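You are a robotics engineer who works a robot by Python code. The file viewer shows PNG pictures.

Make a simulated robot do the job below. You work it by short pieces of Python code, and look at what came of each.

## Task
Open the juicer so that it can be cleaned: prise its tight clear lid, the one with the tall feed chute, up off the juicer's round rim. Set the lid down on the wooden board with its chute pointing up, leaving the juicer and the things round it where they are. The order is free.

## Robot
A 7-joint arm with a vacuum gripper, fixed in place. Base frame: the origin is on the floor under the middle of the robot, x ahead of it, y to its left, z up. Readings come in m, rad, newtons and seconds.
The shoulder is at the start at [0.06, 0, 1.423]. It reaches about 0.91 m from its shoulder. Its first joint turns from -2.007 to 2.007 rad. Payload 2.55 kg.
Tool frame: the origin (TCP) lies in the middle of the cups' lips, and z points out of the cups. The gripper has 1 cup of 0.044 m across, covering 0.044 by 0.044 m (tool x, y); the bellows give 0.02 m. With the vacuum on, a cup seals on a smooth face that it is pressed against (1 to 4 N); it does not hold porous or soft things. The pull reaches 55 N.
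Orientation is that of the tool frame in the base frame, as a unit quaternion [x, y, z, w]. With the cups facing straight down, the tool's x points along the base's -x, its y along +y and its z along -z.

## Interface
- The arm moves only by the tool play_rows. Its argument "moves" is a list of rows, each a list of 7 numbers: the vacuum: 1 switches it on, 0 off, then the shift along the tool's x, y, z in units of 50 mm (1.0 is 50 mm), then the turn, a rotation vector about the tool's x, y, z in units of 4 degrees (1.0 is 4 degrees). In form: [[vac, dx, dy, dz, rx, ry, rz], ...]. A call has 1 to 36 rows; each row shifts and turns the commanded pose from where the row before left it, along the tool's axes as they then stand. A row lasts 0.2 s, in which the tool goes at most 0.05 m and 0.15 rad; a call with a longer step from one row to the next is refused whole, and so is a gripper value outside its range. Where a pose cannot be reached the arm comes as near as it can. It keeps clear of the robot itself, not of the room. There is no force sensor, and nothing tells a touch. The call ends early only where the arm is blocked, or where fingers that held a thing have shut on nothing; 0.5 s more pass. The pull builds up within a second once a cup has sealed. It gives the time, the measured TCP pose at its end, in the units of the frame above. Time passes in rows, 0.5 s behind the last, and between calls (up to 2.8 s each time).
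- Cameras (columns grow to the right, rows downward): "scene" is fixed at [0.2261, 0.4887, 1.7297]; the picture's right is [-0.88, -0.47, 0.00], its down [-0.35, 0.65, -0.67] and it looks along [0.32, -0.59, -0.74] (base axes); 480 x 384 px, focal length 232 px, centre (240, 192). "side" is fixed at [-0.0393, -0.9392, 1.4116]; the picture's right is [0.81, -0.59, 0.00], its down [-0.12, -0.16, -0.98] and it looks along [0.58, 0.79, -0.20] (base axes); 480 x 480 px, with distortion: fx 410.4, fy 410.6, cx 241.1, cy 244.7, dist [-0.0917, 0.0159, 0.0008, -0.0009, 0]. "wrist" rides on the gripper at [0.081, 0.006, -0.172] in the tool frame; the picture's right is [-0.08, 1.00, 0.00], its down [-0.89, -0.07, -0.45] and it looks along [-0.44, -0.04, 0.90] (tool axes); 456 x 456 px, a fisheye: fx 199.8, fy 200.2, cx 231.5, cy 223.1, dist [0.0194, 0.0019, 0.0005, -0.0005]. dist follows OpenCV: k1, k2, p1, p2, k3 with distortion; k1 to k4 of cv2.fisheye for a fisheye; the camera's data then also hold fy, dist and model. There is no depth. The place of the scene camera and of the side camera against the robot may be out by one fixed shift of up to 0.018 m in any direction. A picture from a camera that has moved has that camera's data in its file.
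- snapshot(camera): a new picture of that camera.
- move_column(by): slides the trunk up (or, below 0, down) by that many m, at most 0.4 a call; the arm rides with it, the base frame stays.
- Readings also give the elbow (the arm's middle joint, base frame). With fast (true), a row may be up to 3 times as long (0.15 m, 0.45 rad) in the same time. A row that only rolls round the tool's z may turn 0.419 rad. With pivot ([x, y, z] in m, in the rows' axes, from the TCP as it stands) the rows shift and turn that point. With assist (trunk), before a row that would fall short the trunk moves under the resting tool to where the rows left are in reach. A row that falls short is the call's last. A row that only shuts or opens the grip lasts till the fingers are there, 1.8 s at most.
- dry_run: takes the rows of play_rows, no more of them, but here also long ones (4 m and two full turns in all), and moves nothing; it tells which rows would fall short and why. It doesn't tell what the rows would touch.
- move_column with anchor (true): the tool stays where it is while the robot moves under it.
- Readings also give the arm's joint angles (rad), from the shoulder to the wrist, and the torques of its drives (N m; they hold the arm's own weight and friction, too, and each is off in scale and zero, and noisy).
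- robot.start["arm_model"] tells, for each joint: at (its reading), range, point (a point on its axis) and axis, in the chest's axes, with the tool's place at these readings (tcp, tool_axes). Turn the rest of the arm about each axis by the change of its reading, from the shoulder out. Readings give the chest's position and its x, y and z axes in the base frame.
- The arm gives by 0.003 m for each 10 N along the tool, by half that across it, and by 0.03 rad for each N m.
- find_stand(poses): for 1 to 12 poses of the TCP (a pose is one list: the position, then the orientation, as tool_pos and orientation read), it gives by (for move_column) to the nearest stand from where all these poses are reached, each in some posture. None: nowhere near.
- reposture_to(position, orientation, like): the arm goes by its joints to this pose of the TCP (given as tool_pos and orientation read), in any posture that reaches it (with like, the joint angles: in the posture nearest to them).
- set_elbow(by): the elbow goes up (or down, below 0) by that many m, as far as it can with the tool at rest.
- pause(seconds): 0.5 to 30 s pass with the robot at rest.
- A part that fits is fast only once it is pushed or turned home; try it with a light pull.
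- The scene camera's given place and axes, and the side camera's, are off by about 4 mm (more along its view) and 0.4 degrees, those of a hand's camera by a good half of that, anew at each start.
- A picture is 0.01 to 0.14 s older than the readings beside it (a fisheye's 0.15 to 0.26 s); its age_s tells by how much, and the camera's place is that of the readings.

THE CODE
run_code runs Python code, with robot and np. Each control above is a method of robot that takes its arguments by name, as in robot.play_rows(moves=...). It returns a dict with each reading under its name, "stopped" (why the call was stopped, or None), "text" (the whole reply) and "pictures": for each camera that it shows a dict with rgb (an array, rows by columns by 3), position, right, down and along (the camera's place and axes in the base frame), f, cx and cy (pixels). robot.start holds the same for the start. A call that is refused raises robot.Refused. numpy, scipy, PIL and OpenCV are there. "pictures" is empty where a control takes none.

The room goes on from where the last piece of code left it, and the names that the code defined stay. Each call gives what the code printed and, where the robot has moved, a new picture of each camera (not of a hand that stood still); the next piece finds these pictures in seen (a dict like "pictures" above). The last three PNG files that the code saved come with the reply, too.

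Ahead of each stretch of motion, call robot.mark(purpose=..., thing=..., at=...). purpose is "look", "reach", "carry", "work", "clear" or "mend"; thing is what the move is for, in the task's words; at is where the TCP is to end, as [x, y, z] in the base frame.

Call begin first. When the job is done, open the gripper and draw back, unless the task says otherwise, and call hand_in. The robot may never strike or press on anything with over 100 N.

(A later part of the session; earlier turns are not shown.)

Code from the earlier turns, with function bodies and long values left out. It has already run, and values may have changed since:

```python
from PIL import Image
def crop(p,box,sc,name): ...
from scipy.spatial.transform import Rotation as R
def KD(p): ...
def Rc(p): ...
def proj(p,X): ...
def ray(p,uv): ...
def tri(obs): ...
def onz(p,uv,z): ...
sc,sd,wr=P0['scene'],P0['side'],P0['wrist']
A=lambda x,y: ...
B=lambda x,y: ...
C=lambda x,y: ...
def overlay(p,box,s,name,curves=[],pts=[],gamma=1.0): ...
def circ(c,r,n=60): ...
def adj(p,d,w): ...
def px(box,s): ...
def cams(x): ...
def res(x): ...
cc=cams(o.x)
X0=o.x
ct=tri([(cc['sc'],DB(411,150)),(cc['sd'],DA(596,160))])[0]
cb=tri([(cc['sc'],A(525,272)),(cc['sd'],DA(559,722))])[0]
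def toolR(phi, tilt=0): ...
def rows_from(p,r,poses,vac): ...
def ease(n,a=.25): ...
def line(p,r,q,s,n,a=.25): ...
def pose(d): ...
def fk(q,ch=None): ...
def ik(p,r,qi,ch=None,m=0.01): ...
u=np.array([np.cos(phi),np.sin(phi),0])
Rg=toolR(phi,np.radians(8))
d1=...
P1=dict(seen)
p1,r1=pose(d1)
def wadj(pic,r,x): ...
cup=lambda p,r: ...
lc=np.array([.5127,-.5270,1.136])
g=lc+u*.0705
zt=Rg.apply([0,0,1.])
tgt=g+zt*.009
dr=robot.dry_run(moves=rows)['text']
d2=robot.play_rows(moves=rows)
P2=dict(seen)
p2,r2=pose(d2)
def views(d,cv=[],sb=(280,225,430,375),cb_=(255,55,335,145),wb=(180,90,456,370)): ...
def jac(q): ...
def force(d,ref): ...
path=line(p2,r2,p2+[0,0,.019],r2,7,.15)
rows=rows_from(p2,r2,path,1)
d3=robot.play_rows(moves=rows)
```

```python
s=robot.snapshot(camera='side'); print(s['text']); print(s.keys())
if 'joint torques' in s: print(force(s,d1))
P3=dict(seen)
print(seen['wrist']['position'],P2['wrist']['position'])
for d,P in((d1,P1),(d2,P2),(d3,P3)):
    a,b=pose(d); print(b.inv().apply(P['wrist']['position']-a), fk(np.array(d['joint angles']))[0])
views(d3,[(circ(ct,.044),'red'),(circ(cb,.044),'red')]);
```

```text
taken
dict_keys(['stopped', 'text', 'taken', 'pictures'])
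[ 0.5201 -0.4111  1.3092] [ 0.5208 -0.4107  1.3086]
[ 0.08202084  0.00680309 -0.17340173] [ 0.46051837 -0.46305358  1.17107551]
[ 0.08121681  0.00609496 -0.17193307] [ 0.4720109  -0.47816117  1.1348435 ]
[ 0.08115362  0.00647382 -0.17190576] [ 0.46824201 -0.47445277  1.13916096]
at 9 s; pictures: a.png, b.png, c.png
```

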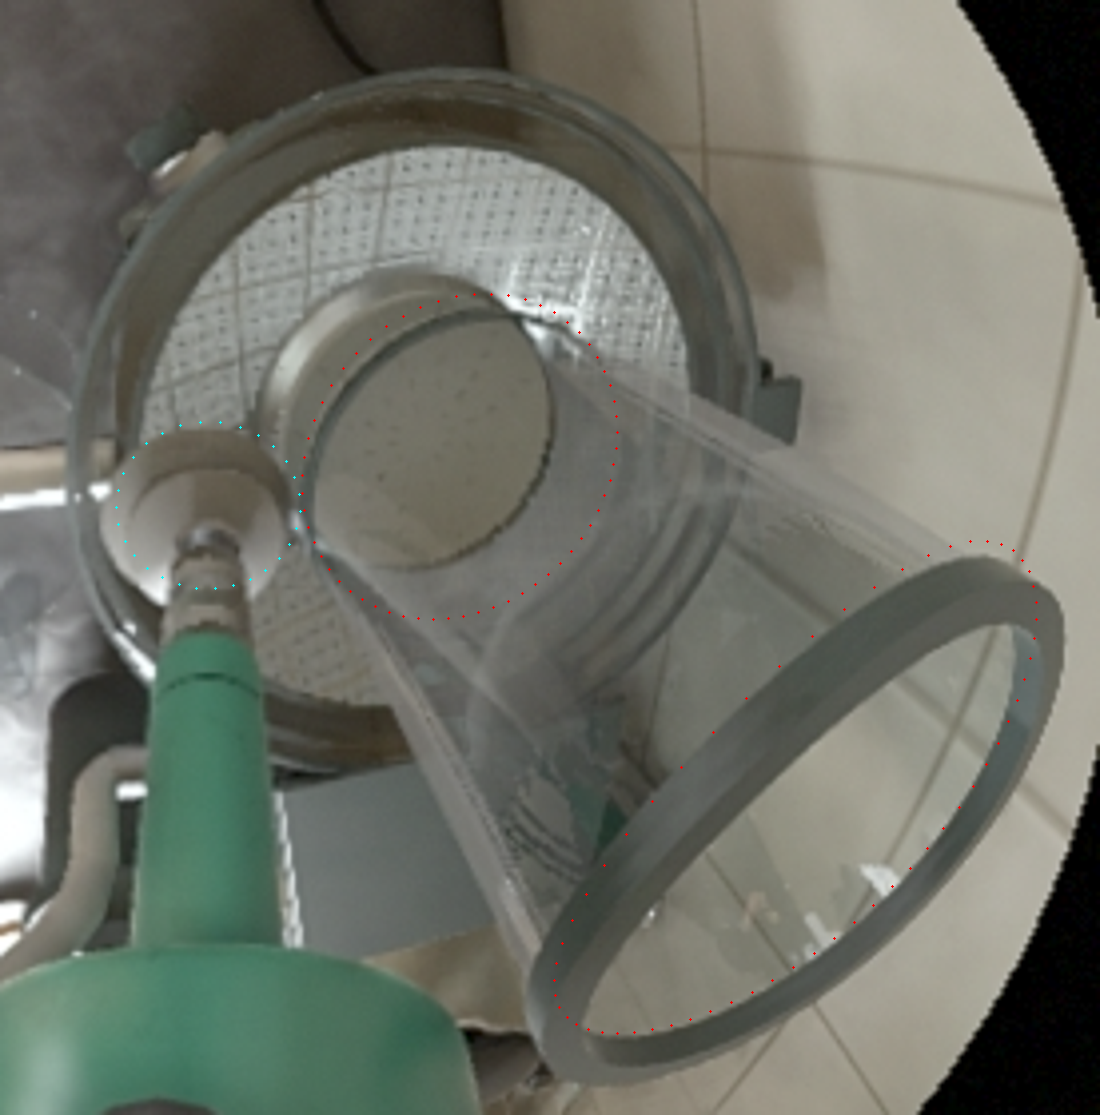

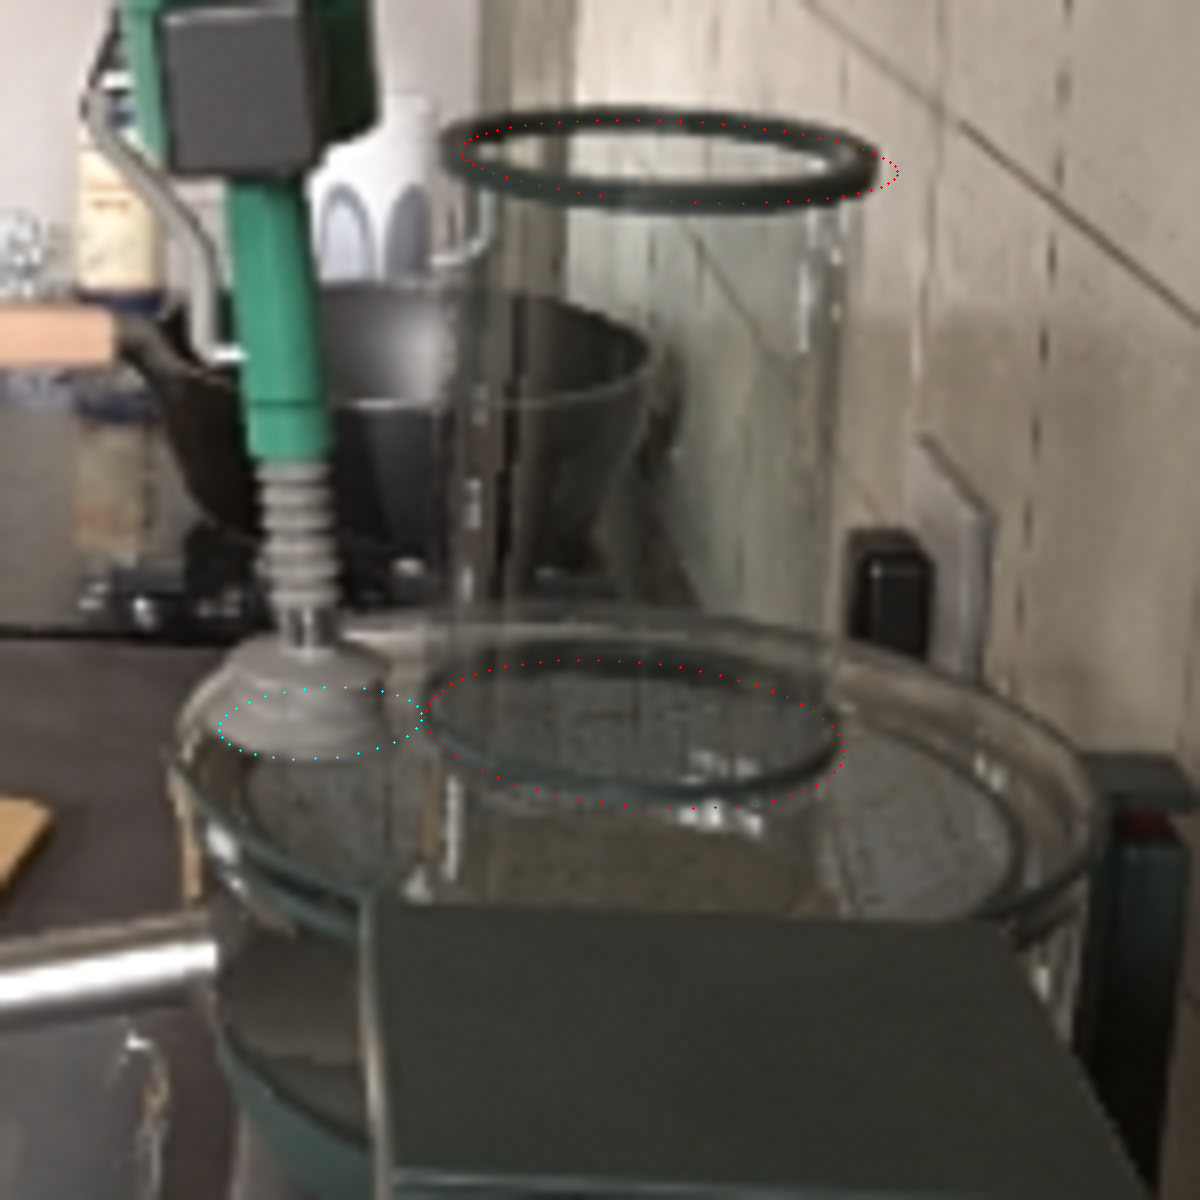

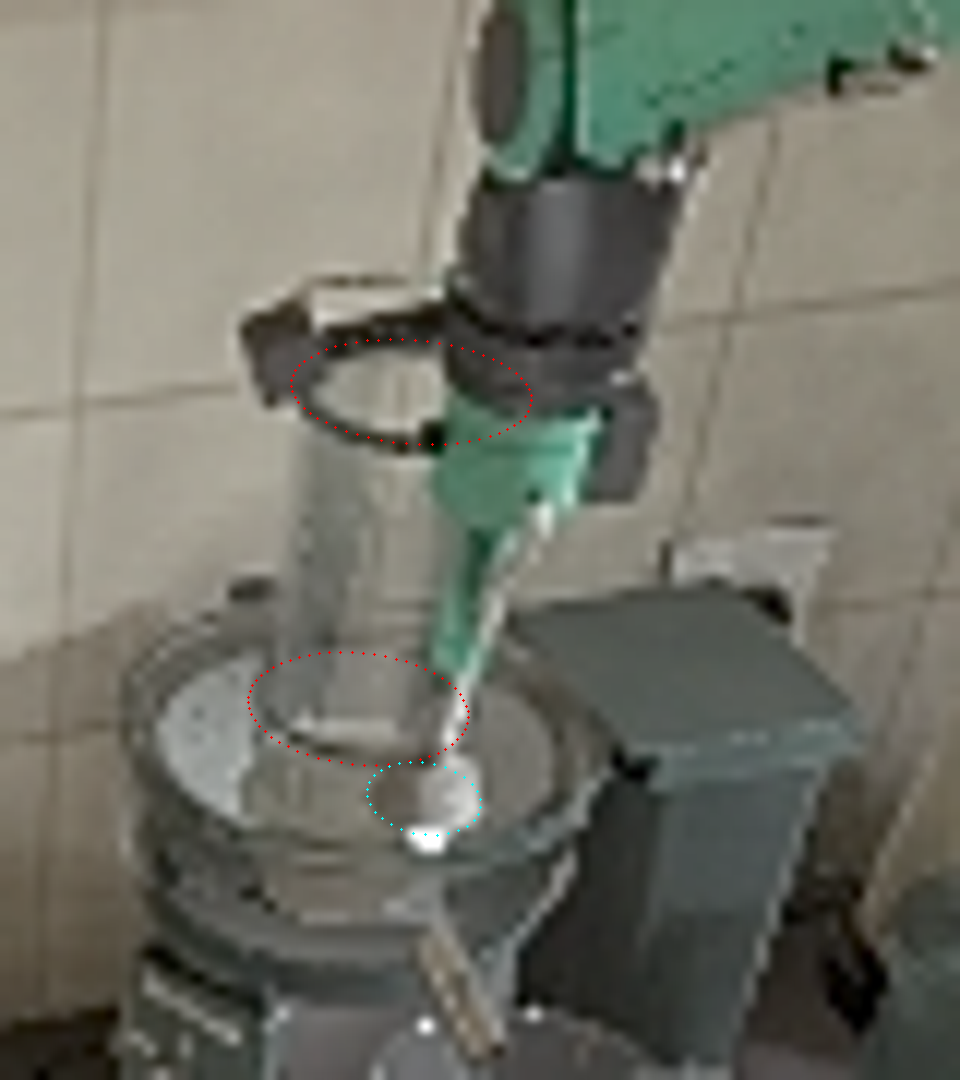

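```python
p3,r3=pose(d3)
path=line(p3,r3,p3+[0,0,.018]-u*.002,r3,7,.15)
rows=rows_from(p3,r3,path,1)
print(robot.dry_run(moves=rows)['text'])
robot.mark(purpose='work',thing="prise the clear lid up off the juicer's rim",at=[float(a) for a in path[-1][0]])
d4=robot.play_rows(moves=rows); print(d4['text']); print(force(d4,d1))
def views(d,cv=[],sb=(280,205,450,375),cb_=(255,55,335,145),wb=(180,90,456,370)):
    pics={k:robot.snapshot(camera=k)['pictures'][k] for k in('wrist','side','scene')}
    p_,r_=pose(d); w=wadj(pics['wrist'],r_,X0); a=dict(cc['sd'],rgb=pics['side']['rgb']); b=dict(cc['sc'],rgb=pics['scene']['rgb'])
    c=cv+[(cup(p_,r_),'cyan')]
    overlay(w,wb,1100/(wb[2]-wb[0]),'a.png',c,gamma=.7); overlay(a,sb,1200/(sb[2]-sb[0]),'b.png',c); overlay(b,cb_,960/(cb_[2]-cb_[0]),'c.png',c,gamma=.7)
    return w,a,b
V4=views(d4,[(circ(ct,.044),'red'),(circ(cb,.044),'red')]); print(V4[0]['position'])
```

```text
every row is in reach
time: 11.3
tool_pos: [0.4694, -0.4738, 1.1674]
orientation: [0.935, 0.348, 0.025, 0.066]
joint angles: [0.862, 1.129, -0.119, 1.018, 0.002, 0.976, 1.567]
joint torques: [8.26, 4.23, 5.67, 3.45, -1.73, -1.46, 0.11]
elbow: [0.2545, -0.2218, 1.5455]
joints allow a turn about the tool's z of: [1.396, -4.538]
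trunk travel left (down, up): [-0.975, 0.015]
chest position: [-0.0026, 0.0054, 1.4229]
chest axes: [[1.0, 0.0, 0.0013], [0.0, 1.0, -0.0036], [-0.0013, 0.0036, 1.0]]
[ -0.18486658 -19.05171209 -43.10922502]
[ 0.5187775  -0.40827168  1.33745326]
at 11 s; pictures: scene, wrist, side, a.png, b.png, c.png
```

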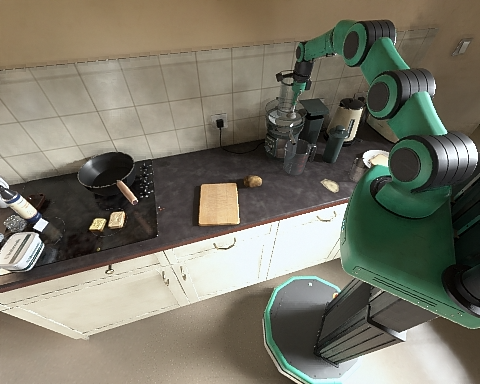

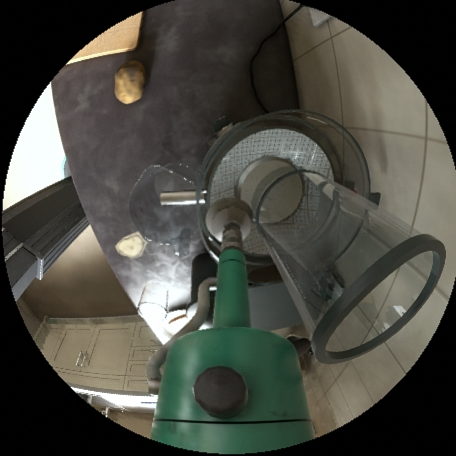

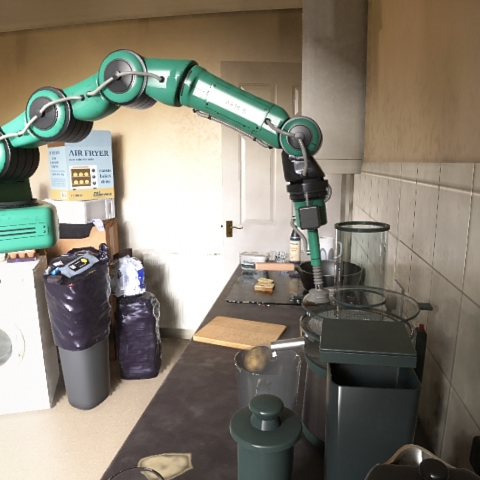

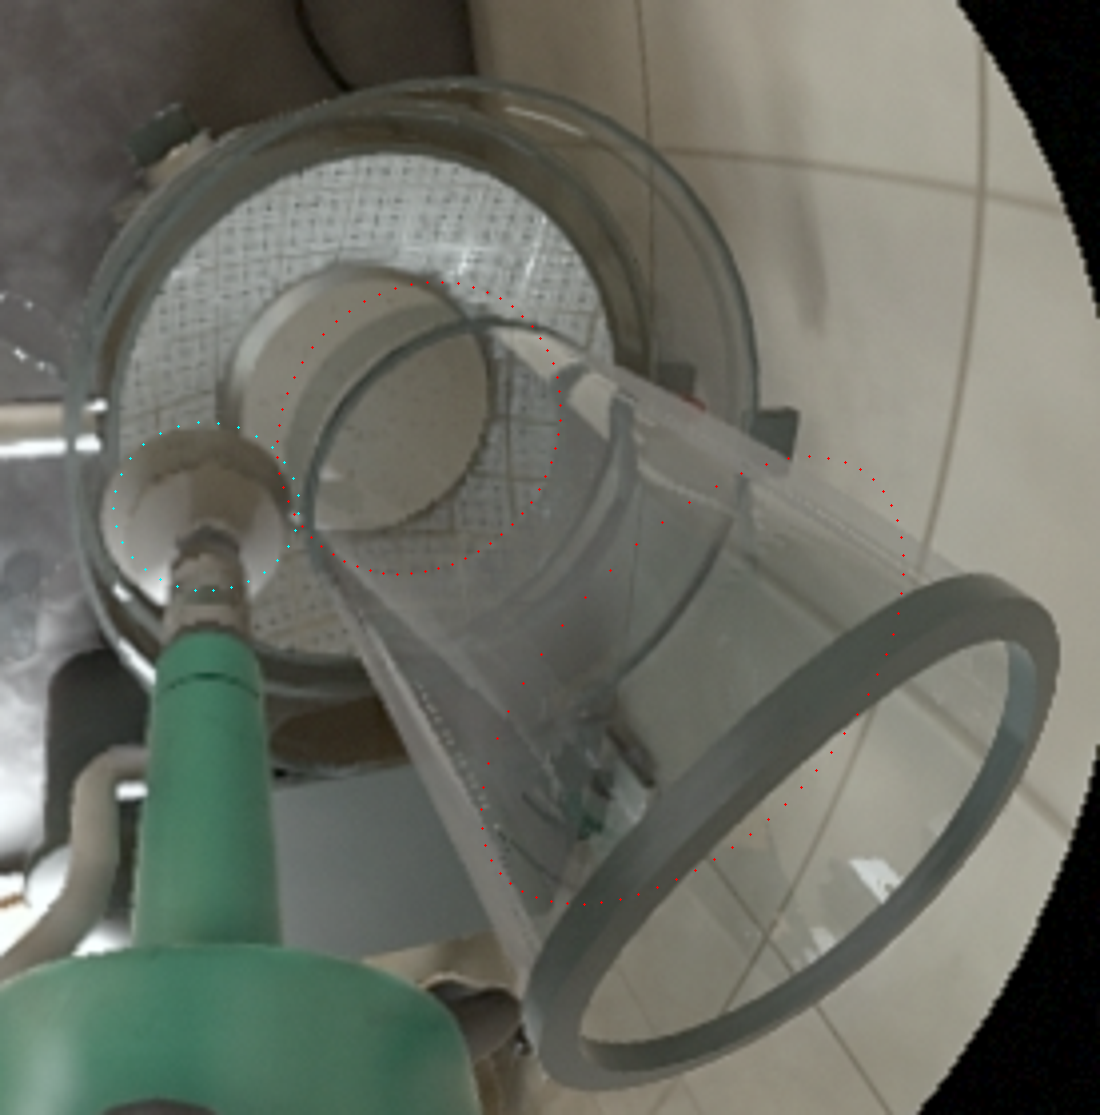

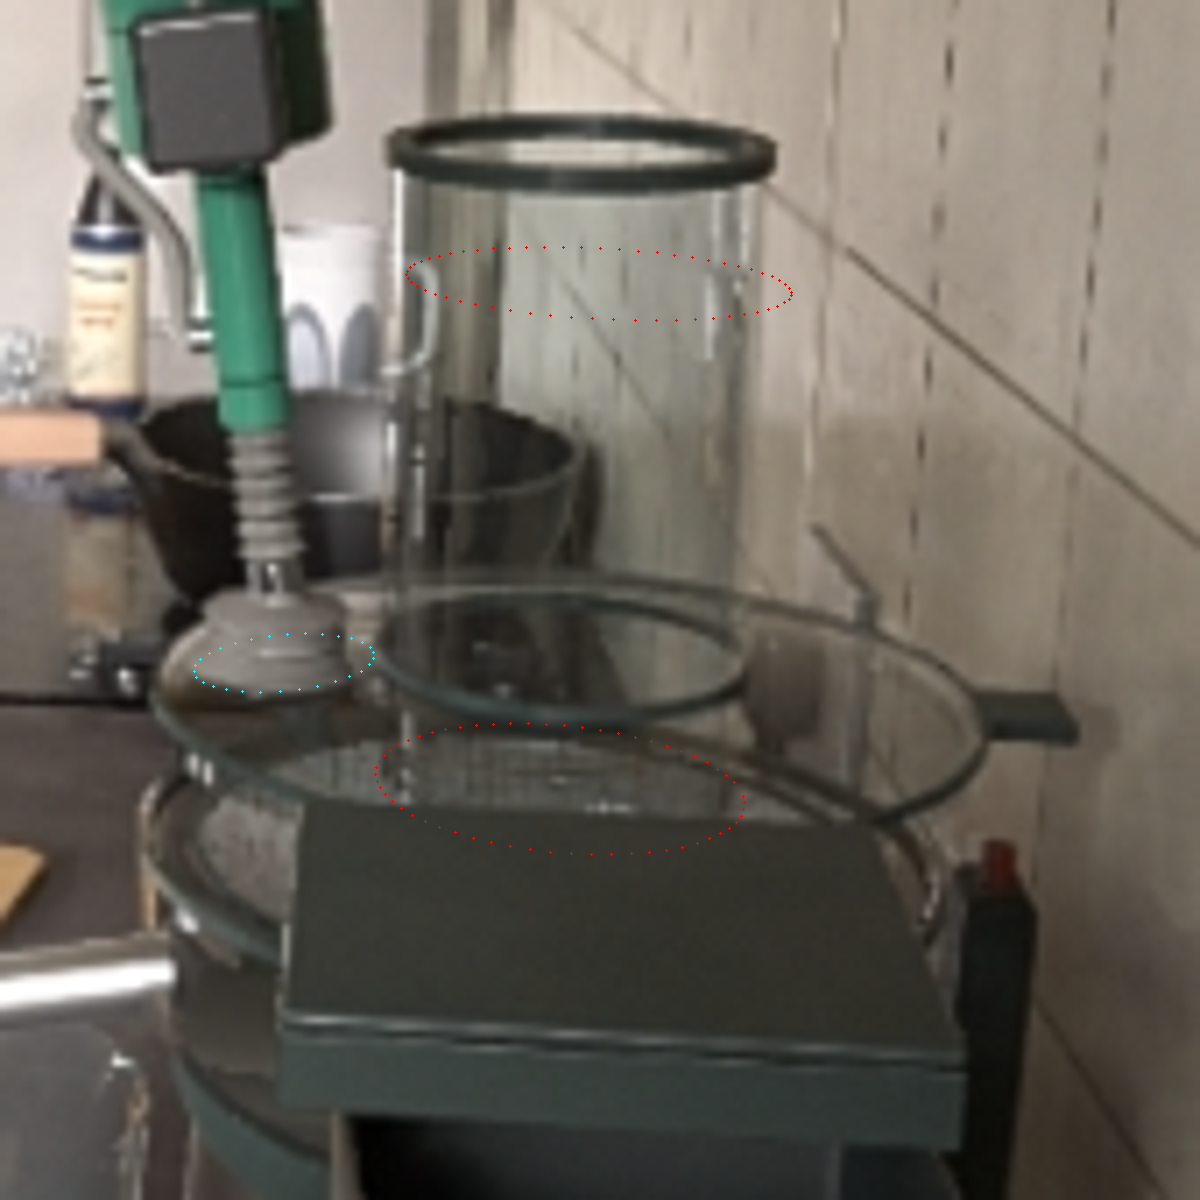

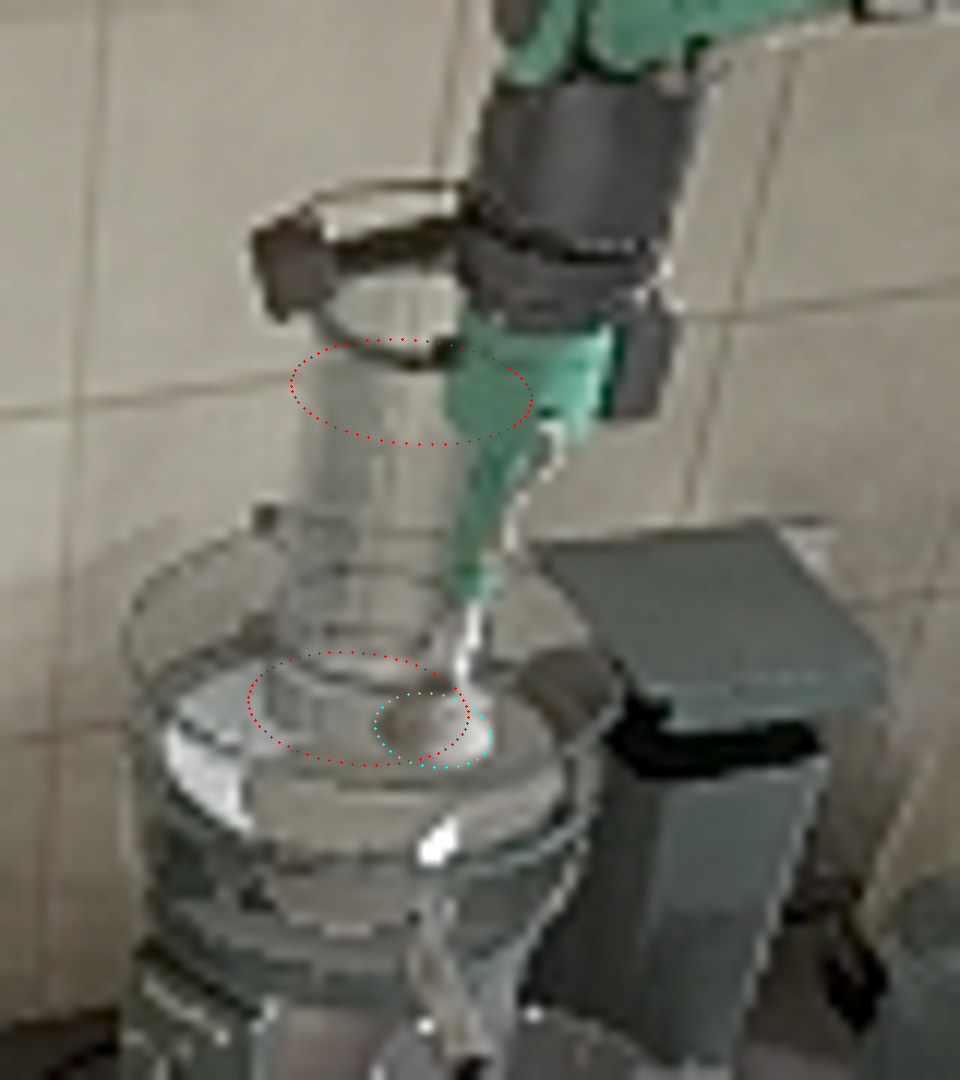

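```python
print(seen['wrist']['position'])
d5=robot.pause(seconds=.5); print(d5['text']); print(force(d5,d1))
V5=views(d5,[],sb=(270,205,460,420),cb_=(250,55,350,175),wb=(150,90,456,400))
```

```text
[ 0.5193 -0.4078  1.3373]
time: 11.8
tool_pos: [0.4692, -0.4736, 1.1676]
orientation: [0.935, 0.348, 0.025, 0.066]
joint angles: [0.862, 1.127, -0.119, 1.019, 0.002, 0.976, 1.567]
joint torques: [7.98, 4.79, 5.77, 3.33, -1.76, -1.34, 0.12]
elbow: [0.2545, -0.2218, 1.5455]
trunk travel left (down, up): [-0.975, 0.015]
chest position: [-0.0028, 0.0055, 1.4229]
chest axes: [[1.0, 0.0, 0.0014], [0.0, 1.0, -0.0037], [-0.0014, 0.0037, 1.0]]
[  0.49428506 -19.25754566 -43.92091245]
at 12 s; pictures: scene, wrist, side, a.png, b.png, c.png
```

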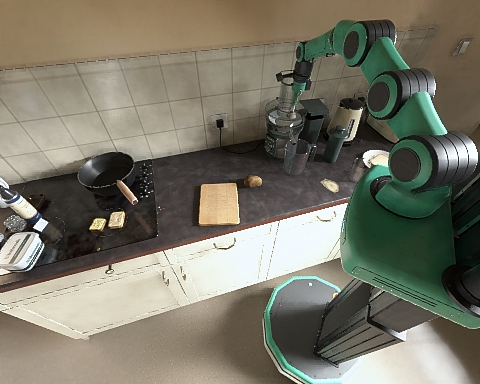

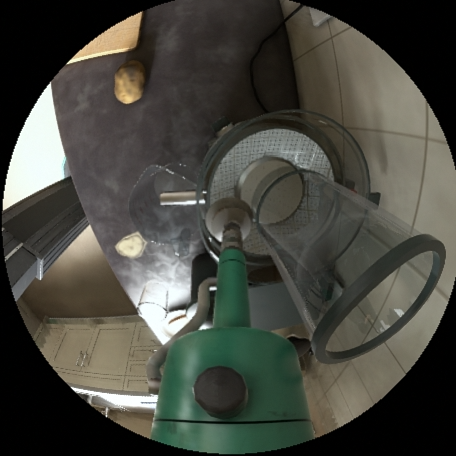

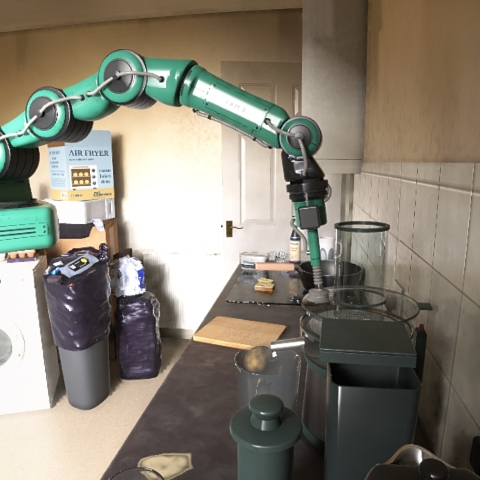

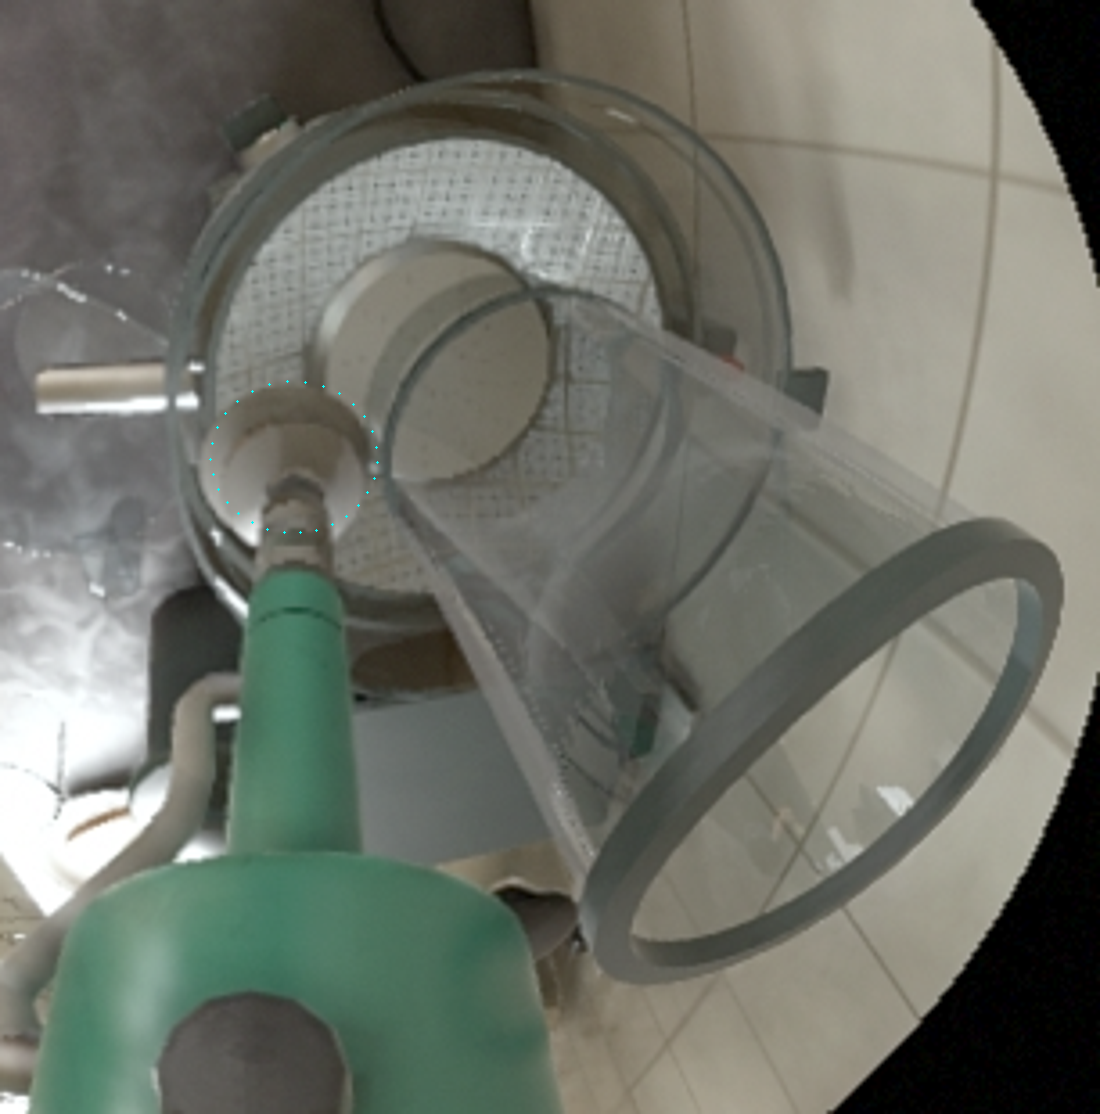

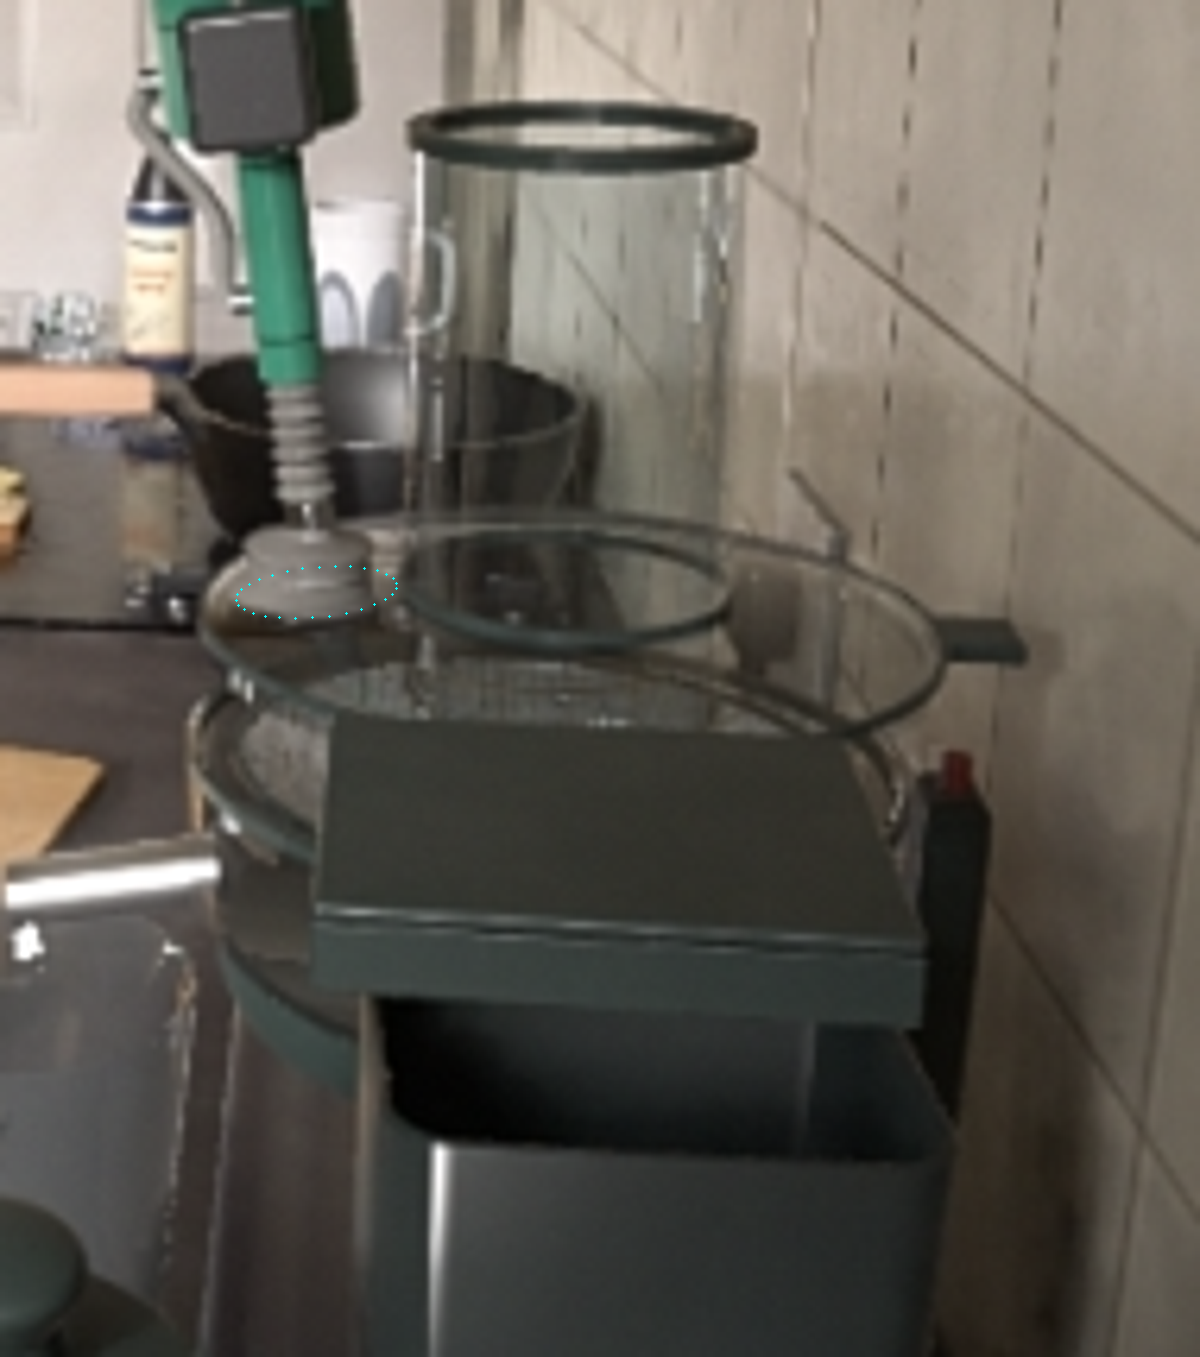

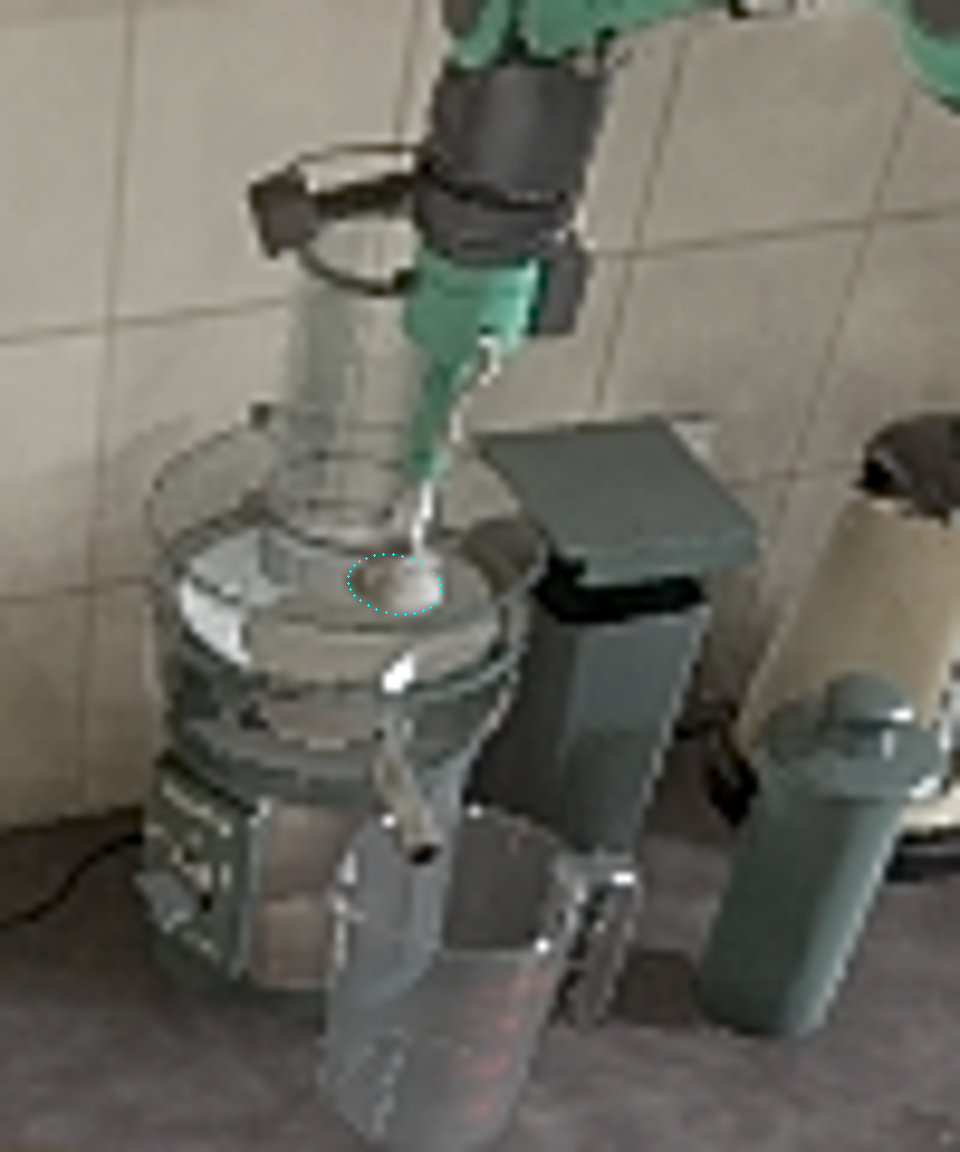

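```python
def wrench(d,ref):
    J=jac(np.array(d['joint angles'])); dt=np.array(d['joint torques'])-np.array(ref['joint torques'])
    w=-np.linalg.lstsq(J.T,dt,rcond=None)[0]; return w,J.T@w+dt
lat=np.cross([0,0,1.],u)
for d in(d2,d3,d4,d5):
    w,e=wrench(d,d1); F,M=w[:3],w[3:]; c=np.cross(F,M)/F.dot(F)
    Bm=np.array([u,lat,[0,0,1]])
    print('F(u,lat,z)',np.round(Bm@F,1),'M',np.round(Bm@M,2),'pt',np.round(Bm@c,3),'pitch',round(F@M/F.dot(F),3),np.round(e,2))
def pair(a,b,box,s,name,g=.6):
    ims=[Image.fromarray((255*(x/255.)**g).astype(np.uint8)).crop(box) for x in(a,b)]
    ims=[i.resize((int(i.width*s),int(i.height*s)),Image.BICUBIC) for i in ims]
    o=Image.new('RGB',(ims[0].width*2,ims[0].height)); o.paste(ims[0],(0,0)); o.paste(ims[1],(ims[0].width,0)); o.save(name)
def avg(k,n=8): return np.mean([robot.snapshot(camera=k)['pictures'][k]['rgb'] for _ in range(n)],0)
As,Ac=avg('side'),avg('scene')
pair(sd['rgb'],As,(260,280,440,480),4.5,'a.png')
pair(sc['rgb'],Ac,(255,80,335,180),10,'b.png')
pair(sd['rgb'],As,(285,280,345,380),12,'c.png')
```

```text
F(u,lat,z) [26.5 -6.3 48.8] M [ 0.65  5.84 -0.09] pt [-0.091  0.011  0.051] pitch -0.008 [ 0.   -0.52  1.1  -0.63 -0.    0.05  0.  ]
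F(u,lat,z) [ 8.  -5.3 21.5] M [ 0.38  2.71 -0.27] pt [-0.103  0.019  0.043] pitch -0.031 [ 0.   -0.36  0.76 -0.43 -0.    0.03  0.  ]
F(u,lat,z) [ 29.2 -13.5  42.2] M [ 1.54  5.05 -0.19] pt [-0.075  0.025  0.06 ] pitch -0.011 [ 0.   -0.29  0.6  -0.34 -0.    0.02  0.  ]
F(u,lat,z) [ 33.5 -13.   42.7] M [ 1.37  6.29 -0.16] pt [-0.085  0.02   0.073] pitch -0.014 [ 0.   -0.26  0.54 -0.3  -0.    0.02  0.  ]
at 12 s; pictures: a.png, b.png, c.png
```

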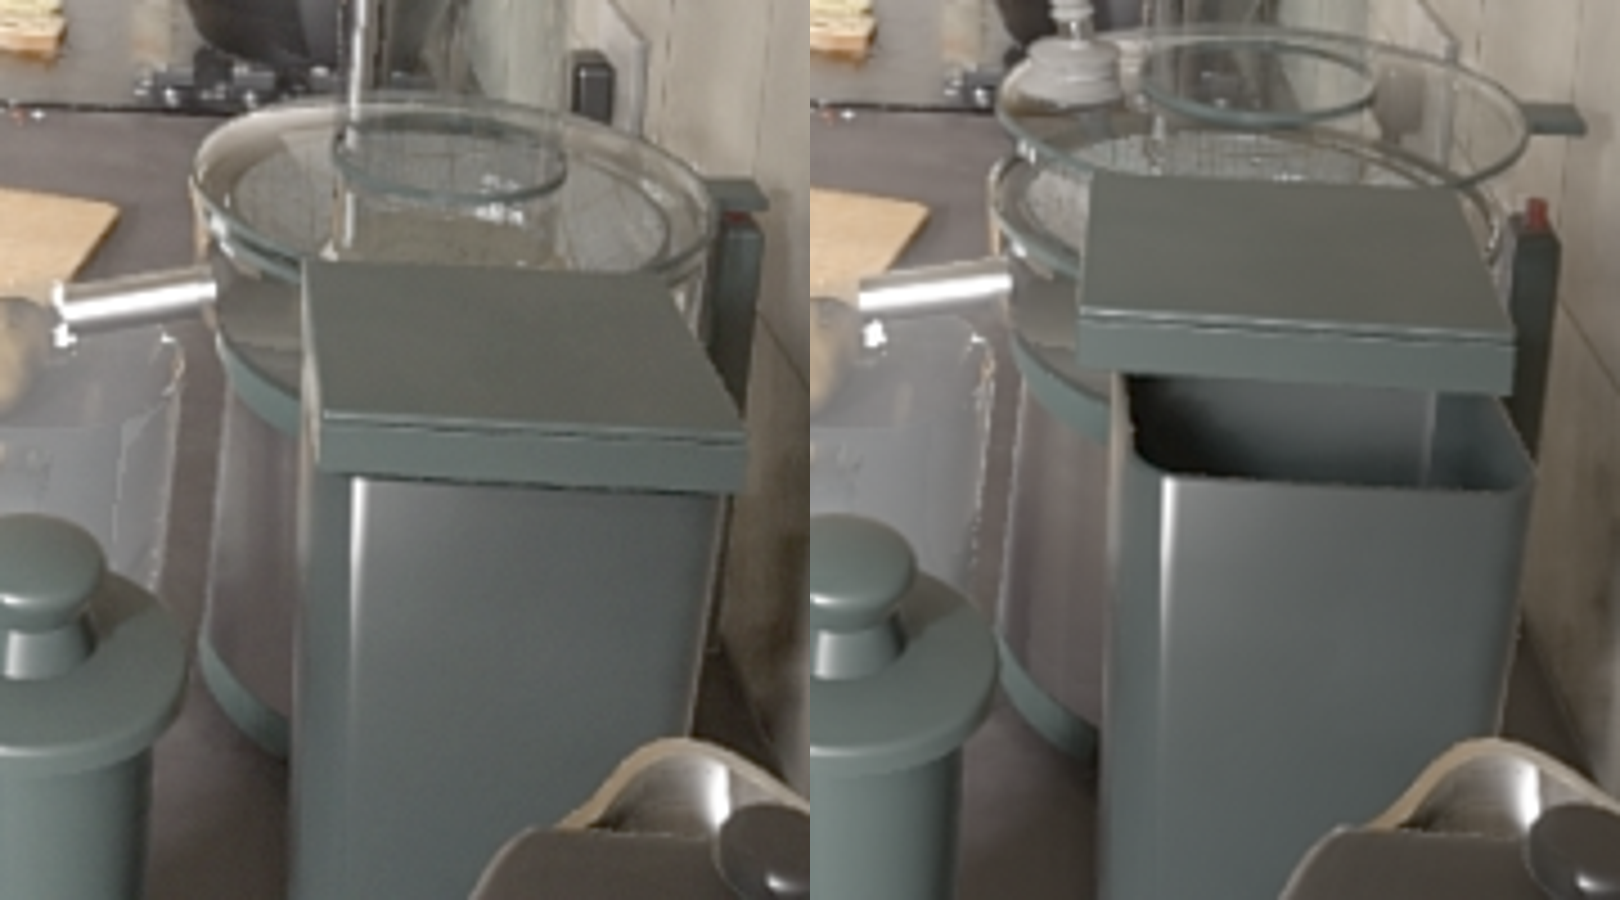

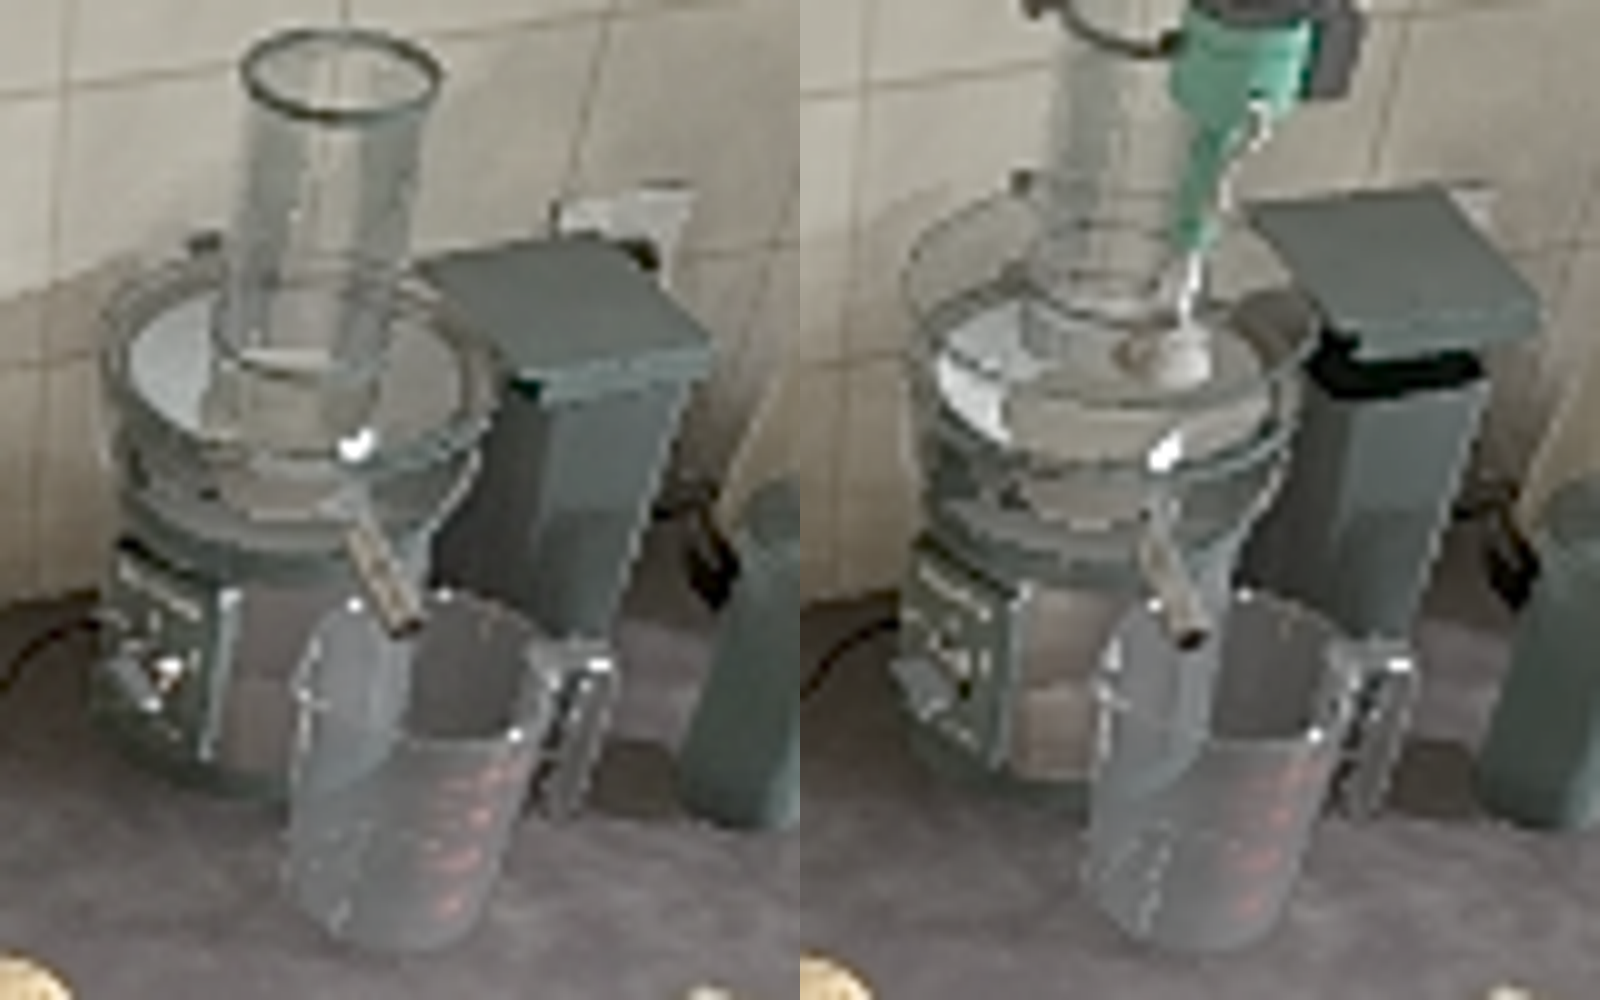

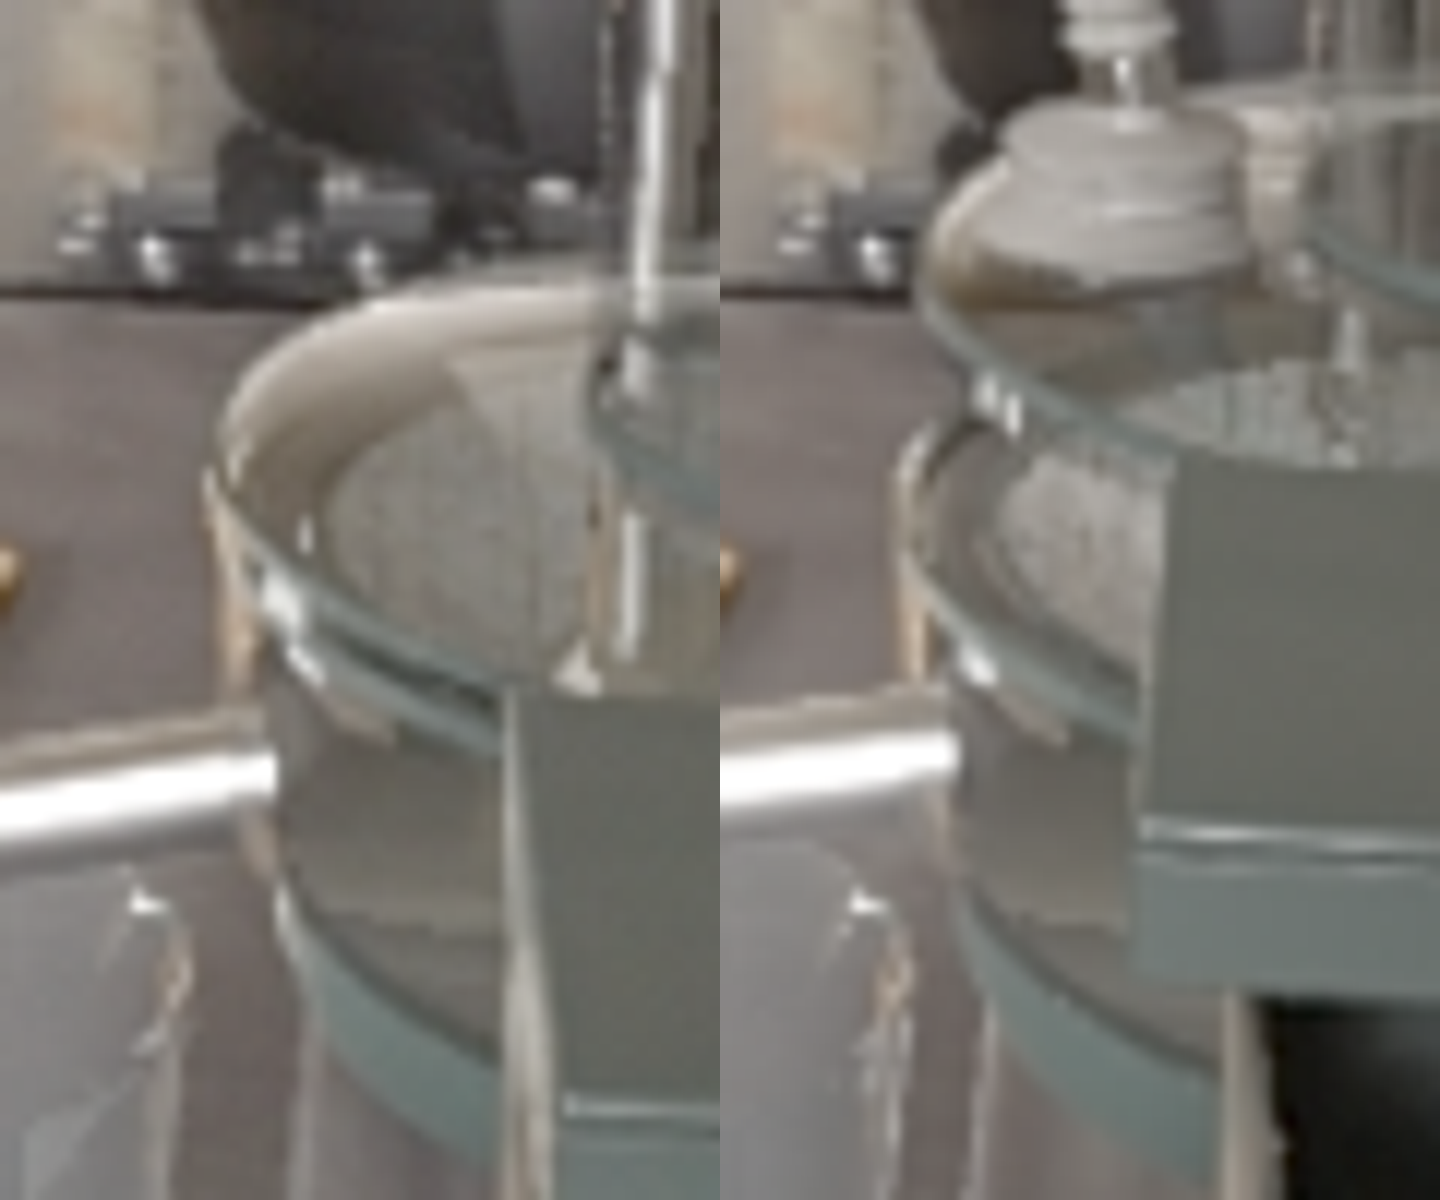

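```python
for d in(d1,d2,d3,d4,d5): print(d['stopped'],d['time'])
p5,r5=pose(d5)
print('tilt',np.degrees(np.arccos(-r5.apply([0,0,1])[2])))
axl=r5.apply([1,0,0])
for dz,dt in((.04,1.5),(.045,2),(.045,2.5),(.05,3),(.06,3.5)):
    rr=r5*R.from_rotvec([-np.radians(dt),0,0])
    print(dz,dt,round(np.degrees(np.arccos(-rr.apply([0,0,1])[2])),1),robot.dry_run(moves=rows_from(p5,r5,line(p5,r5,p5+[0,0,dz],rr,8),1))['text'][:110])
Aw=avg('wrist')
pair(P2['wrist']['rgb'],Aw,(220,135,340,255),7,'a.png',g=.8)
```

```text
None 5.3
None 7.6
None 9.1
None 11.3
None 11.8
tilt 8.092909403242718
0.04 1.5 9.6 would fall short: row 6 (row 6: joint 6 at its end (1 is at the shoulder); short by 0.007 m and 0.0 rad; no cl
0.045 2 10.1 would fall short: row 8 (row 8: joint 6 at its end (1 is at the shoulder); short by 0.004 m and 0.0 rad; no cl
0.045 2.5 10.6 every row is in reach
0.05 3 11.1 every row is in reach
0.06 3.5 11.6 every row is in reach
at 12 s; pictures: scene, wrist, side, a.png
```

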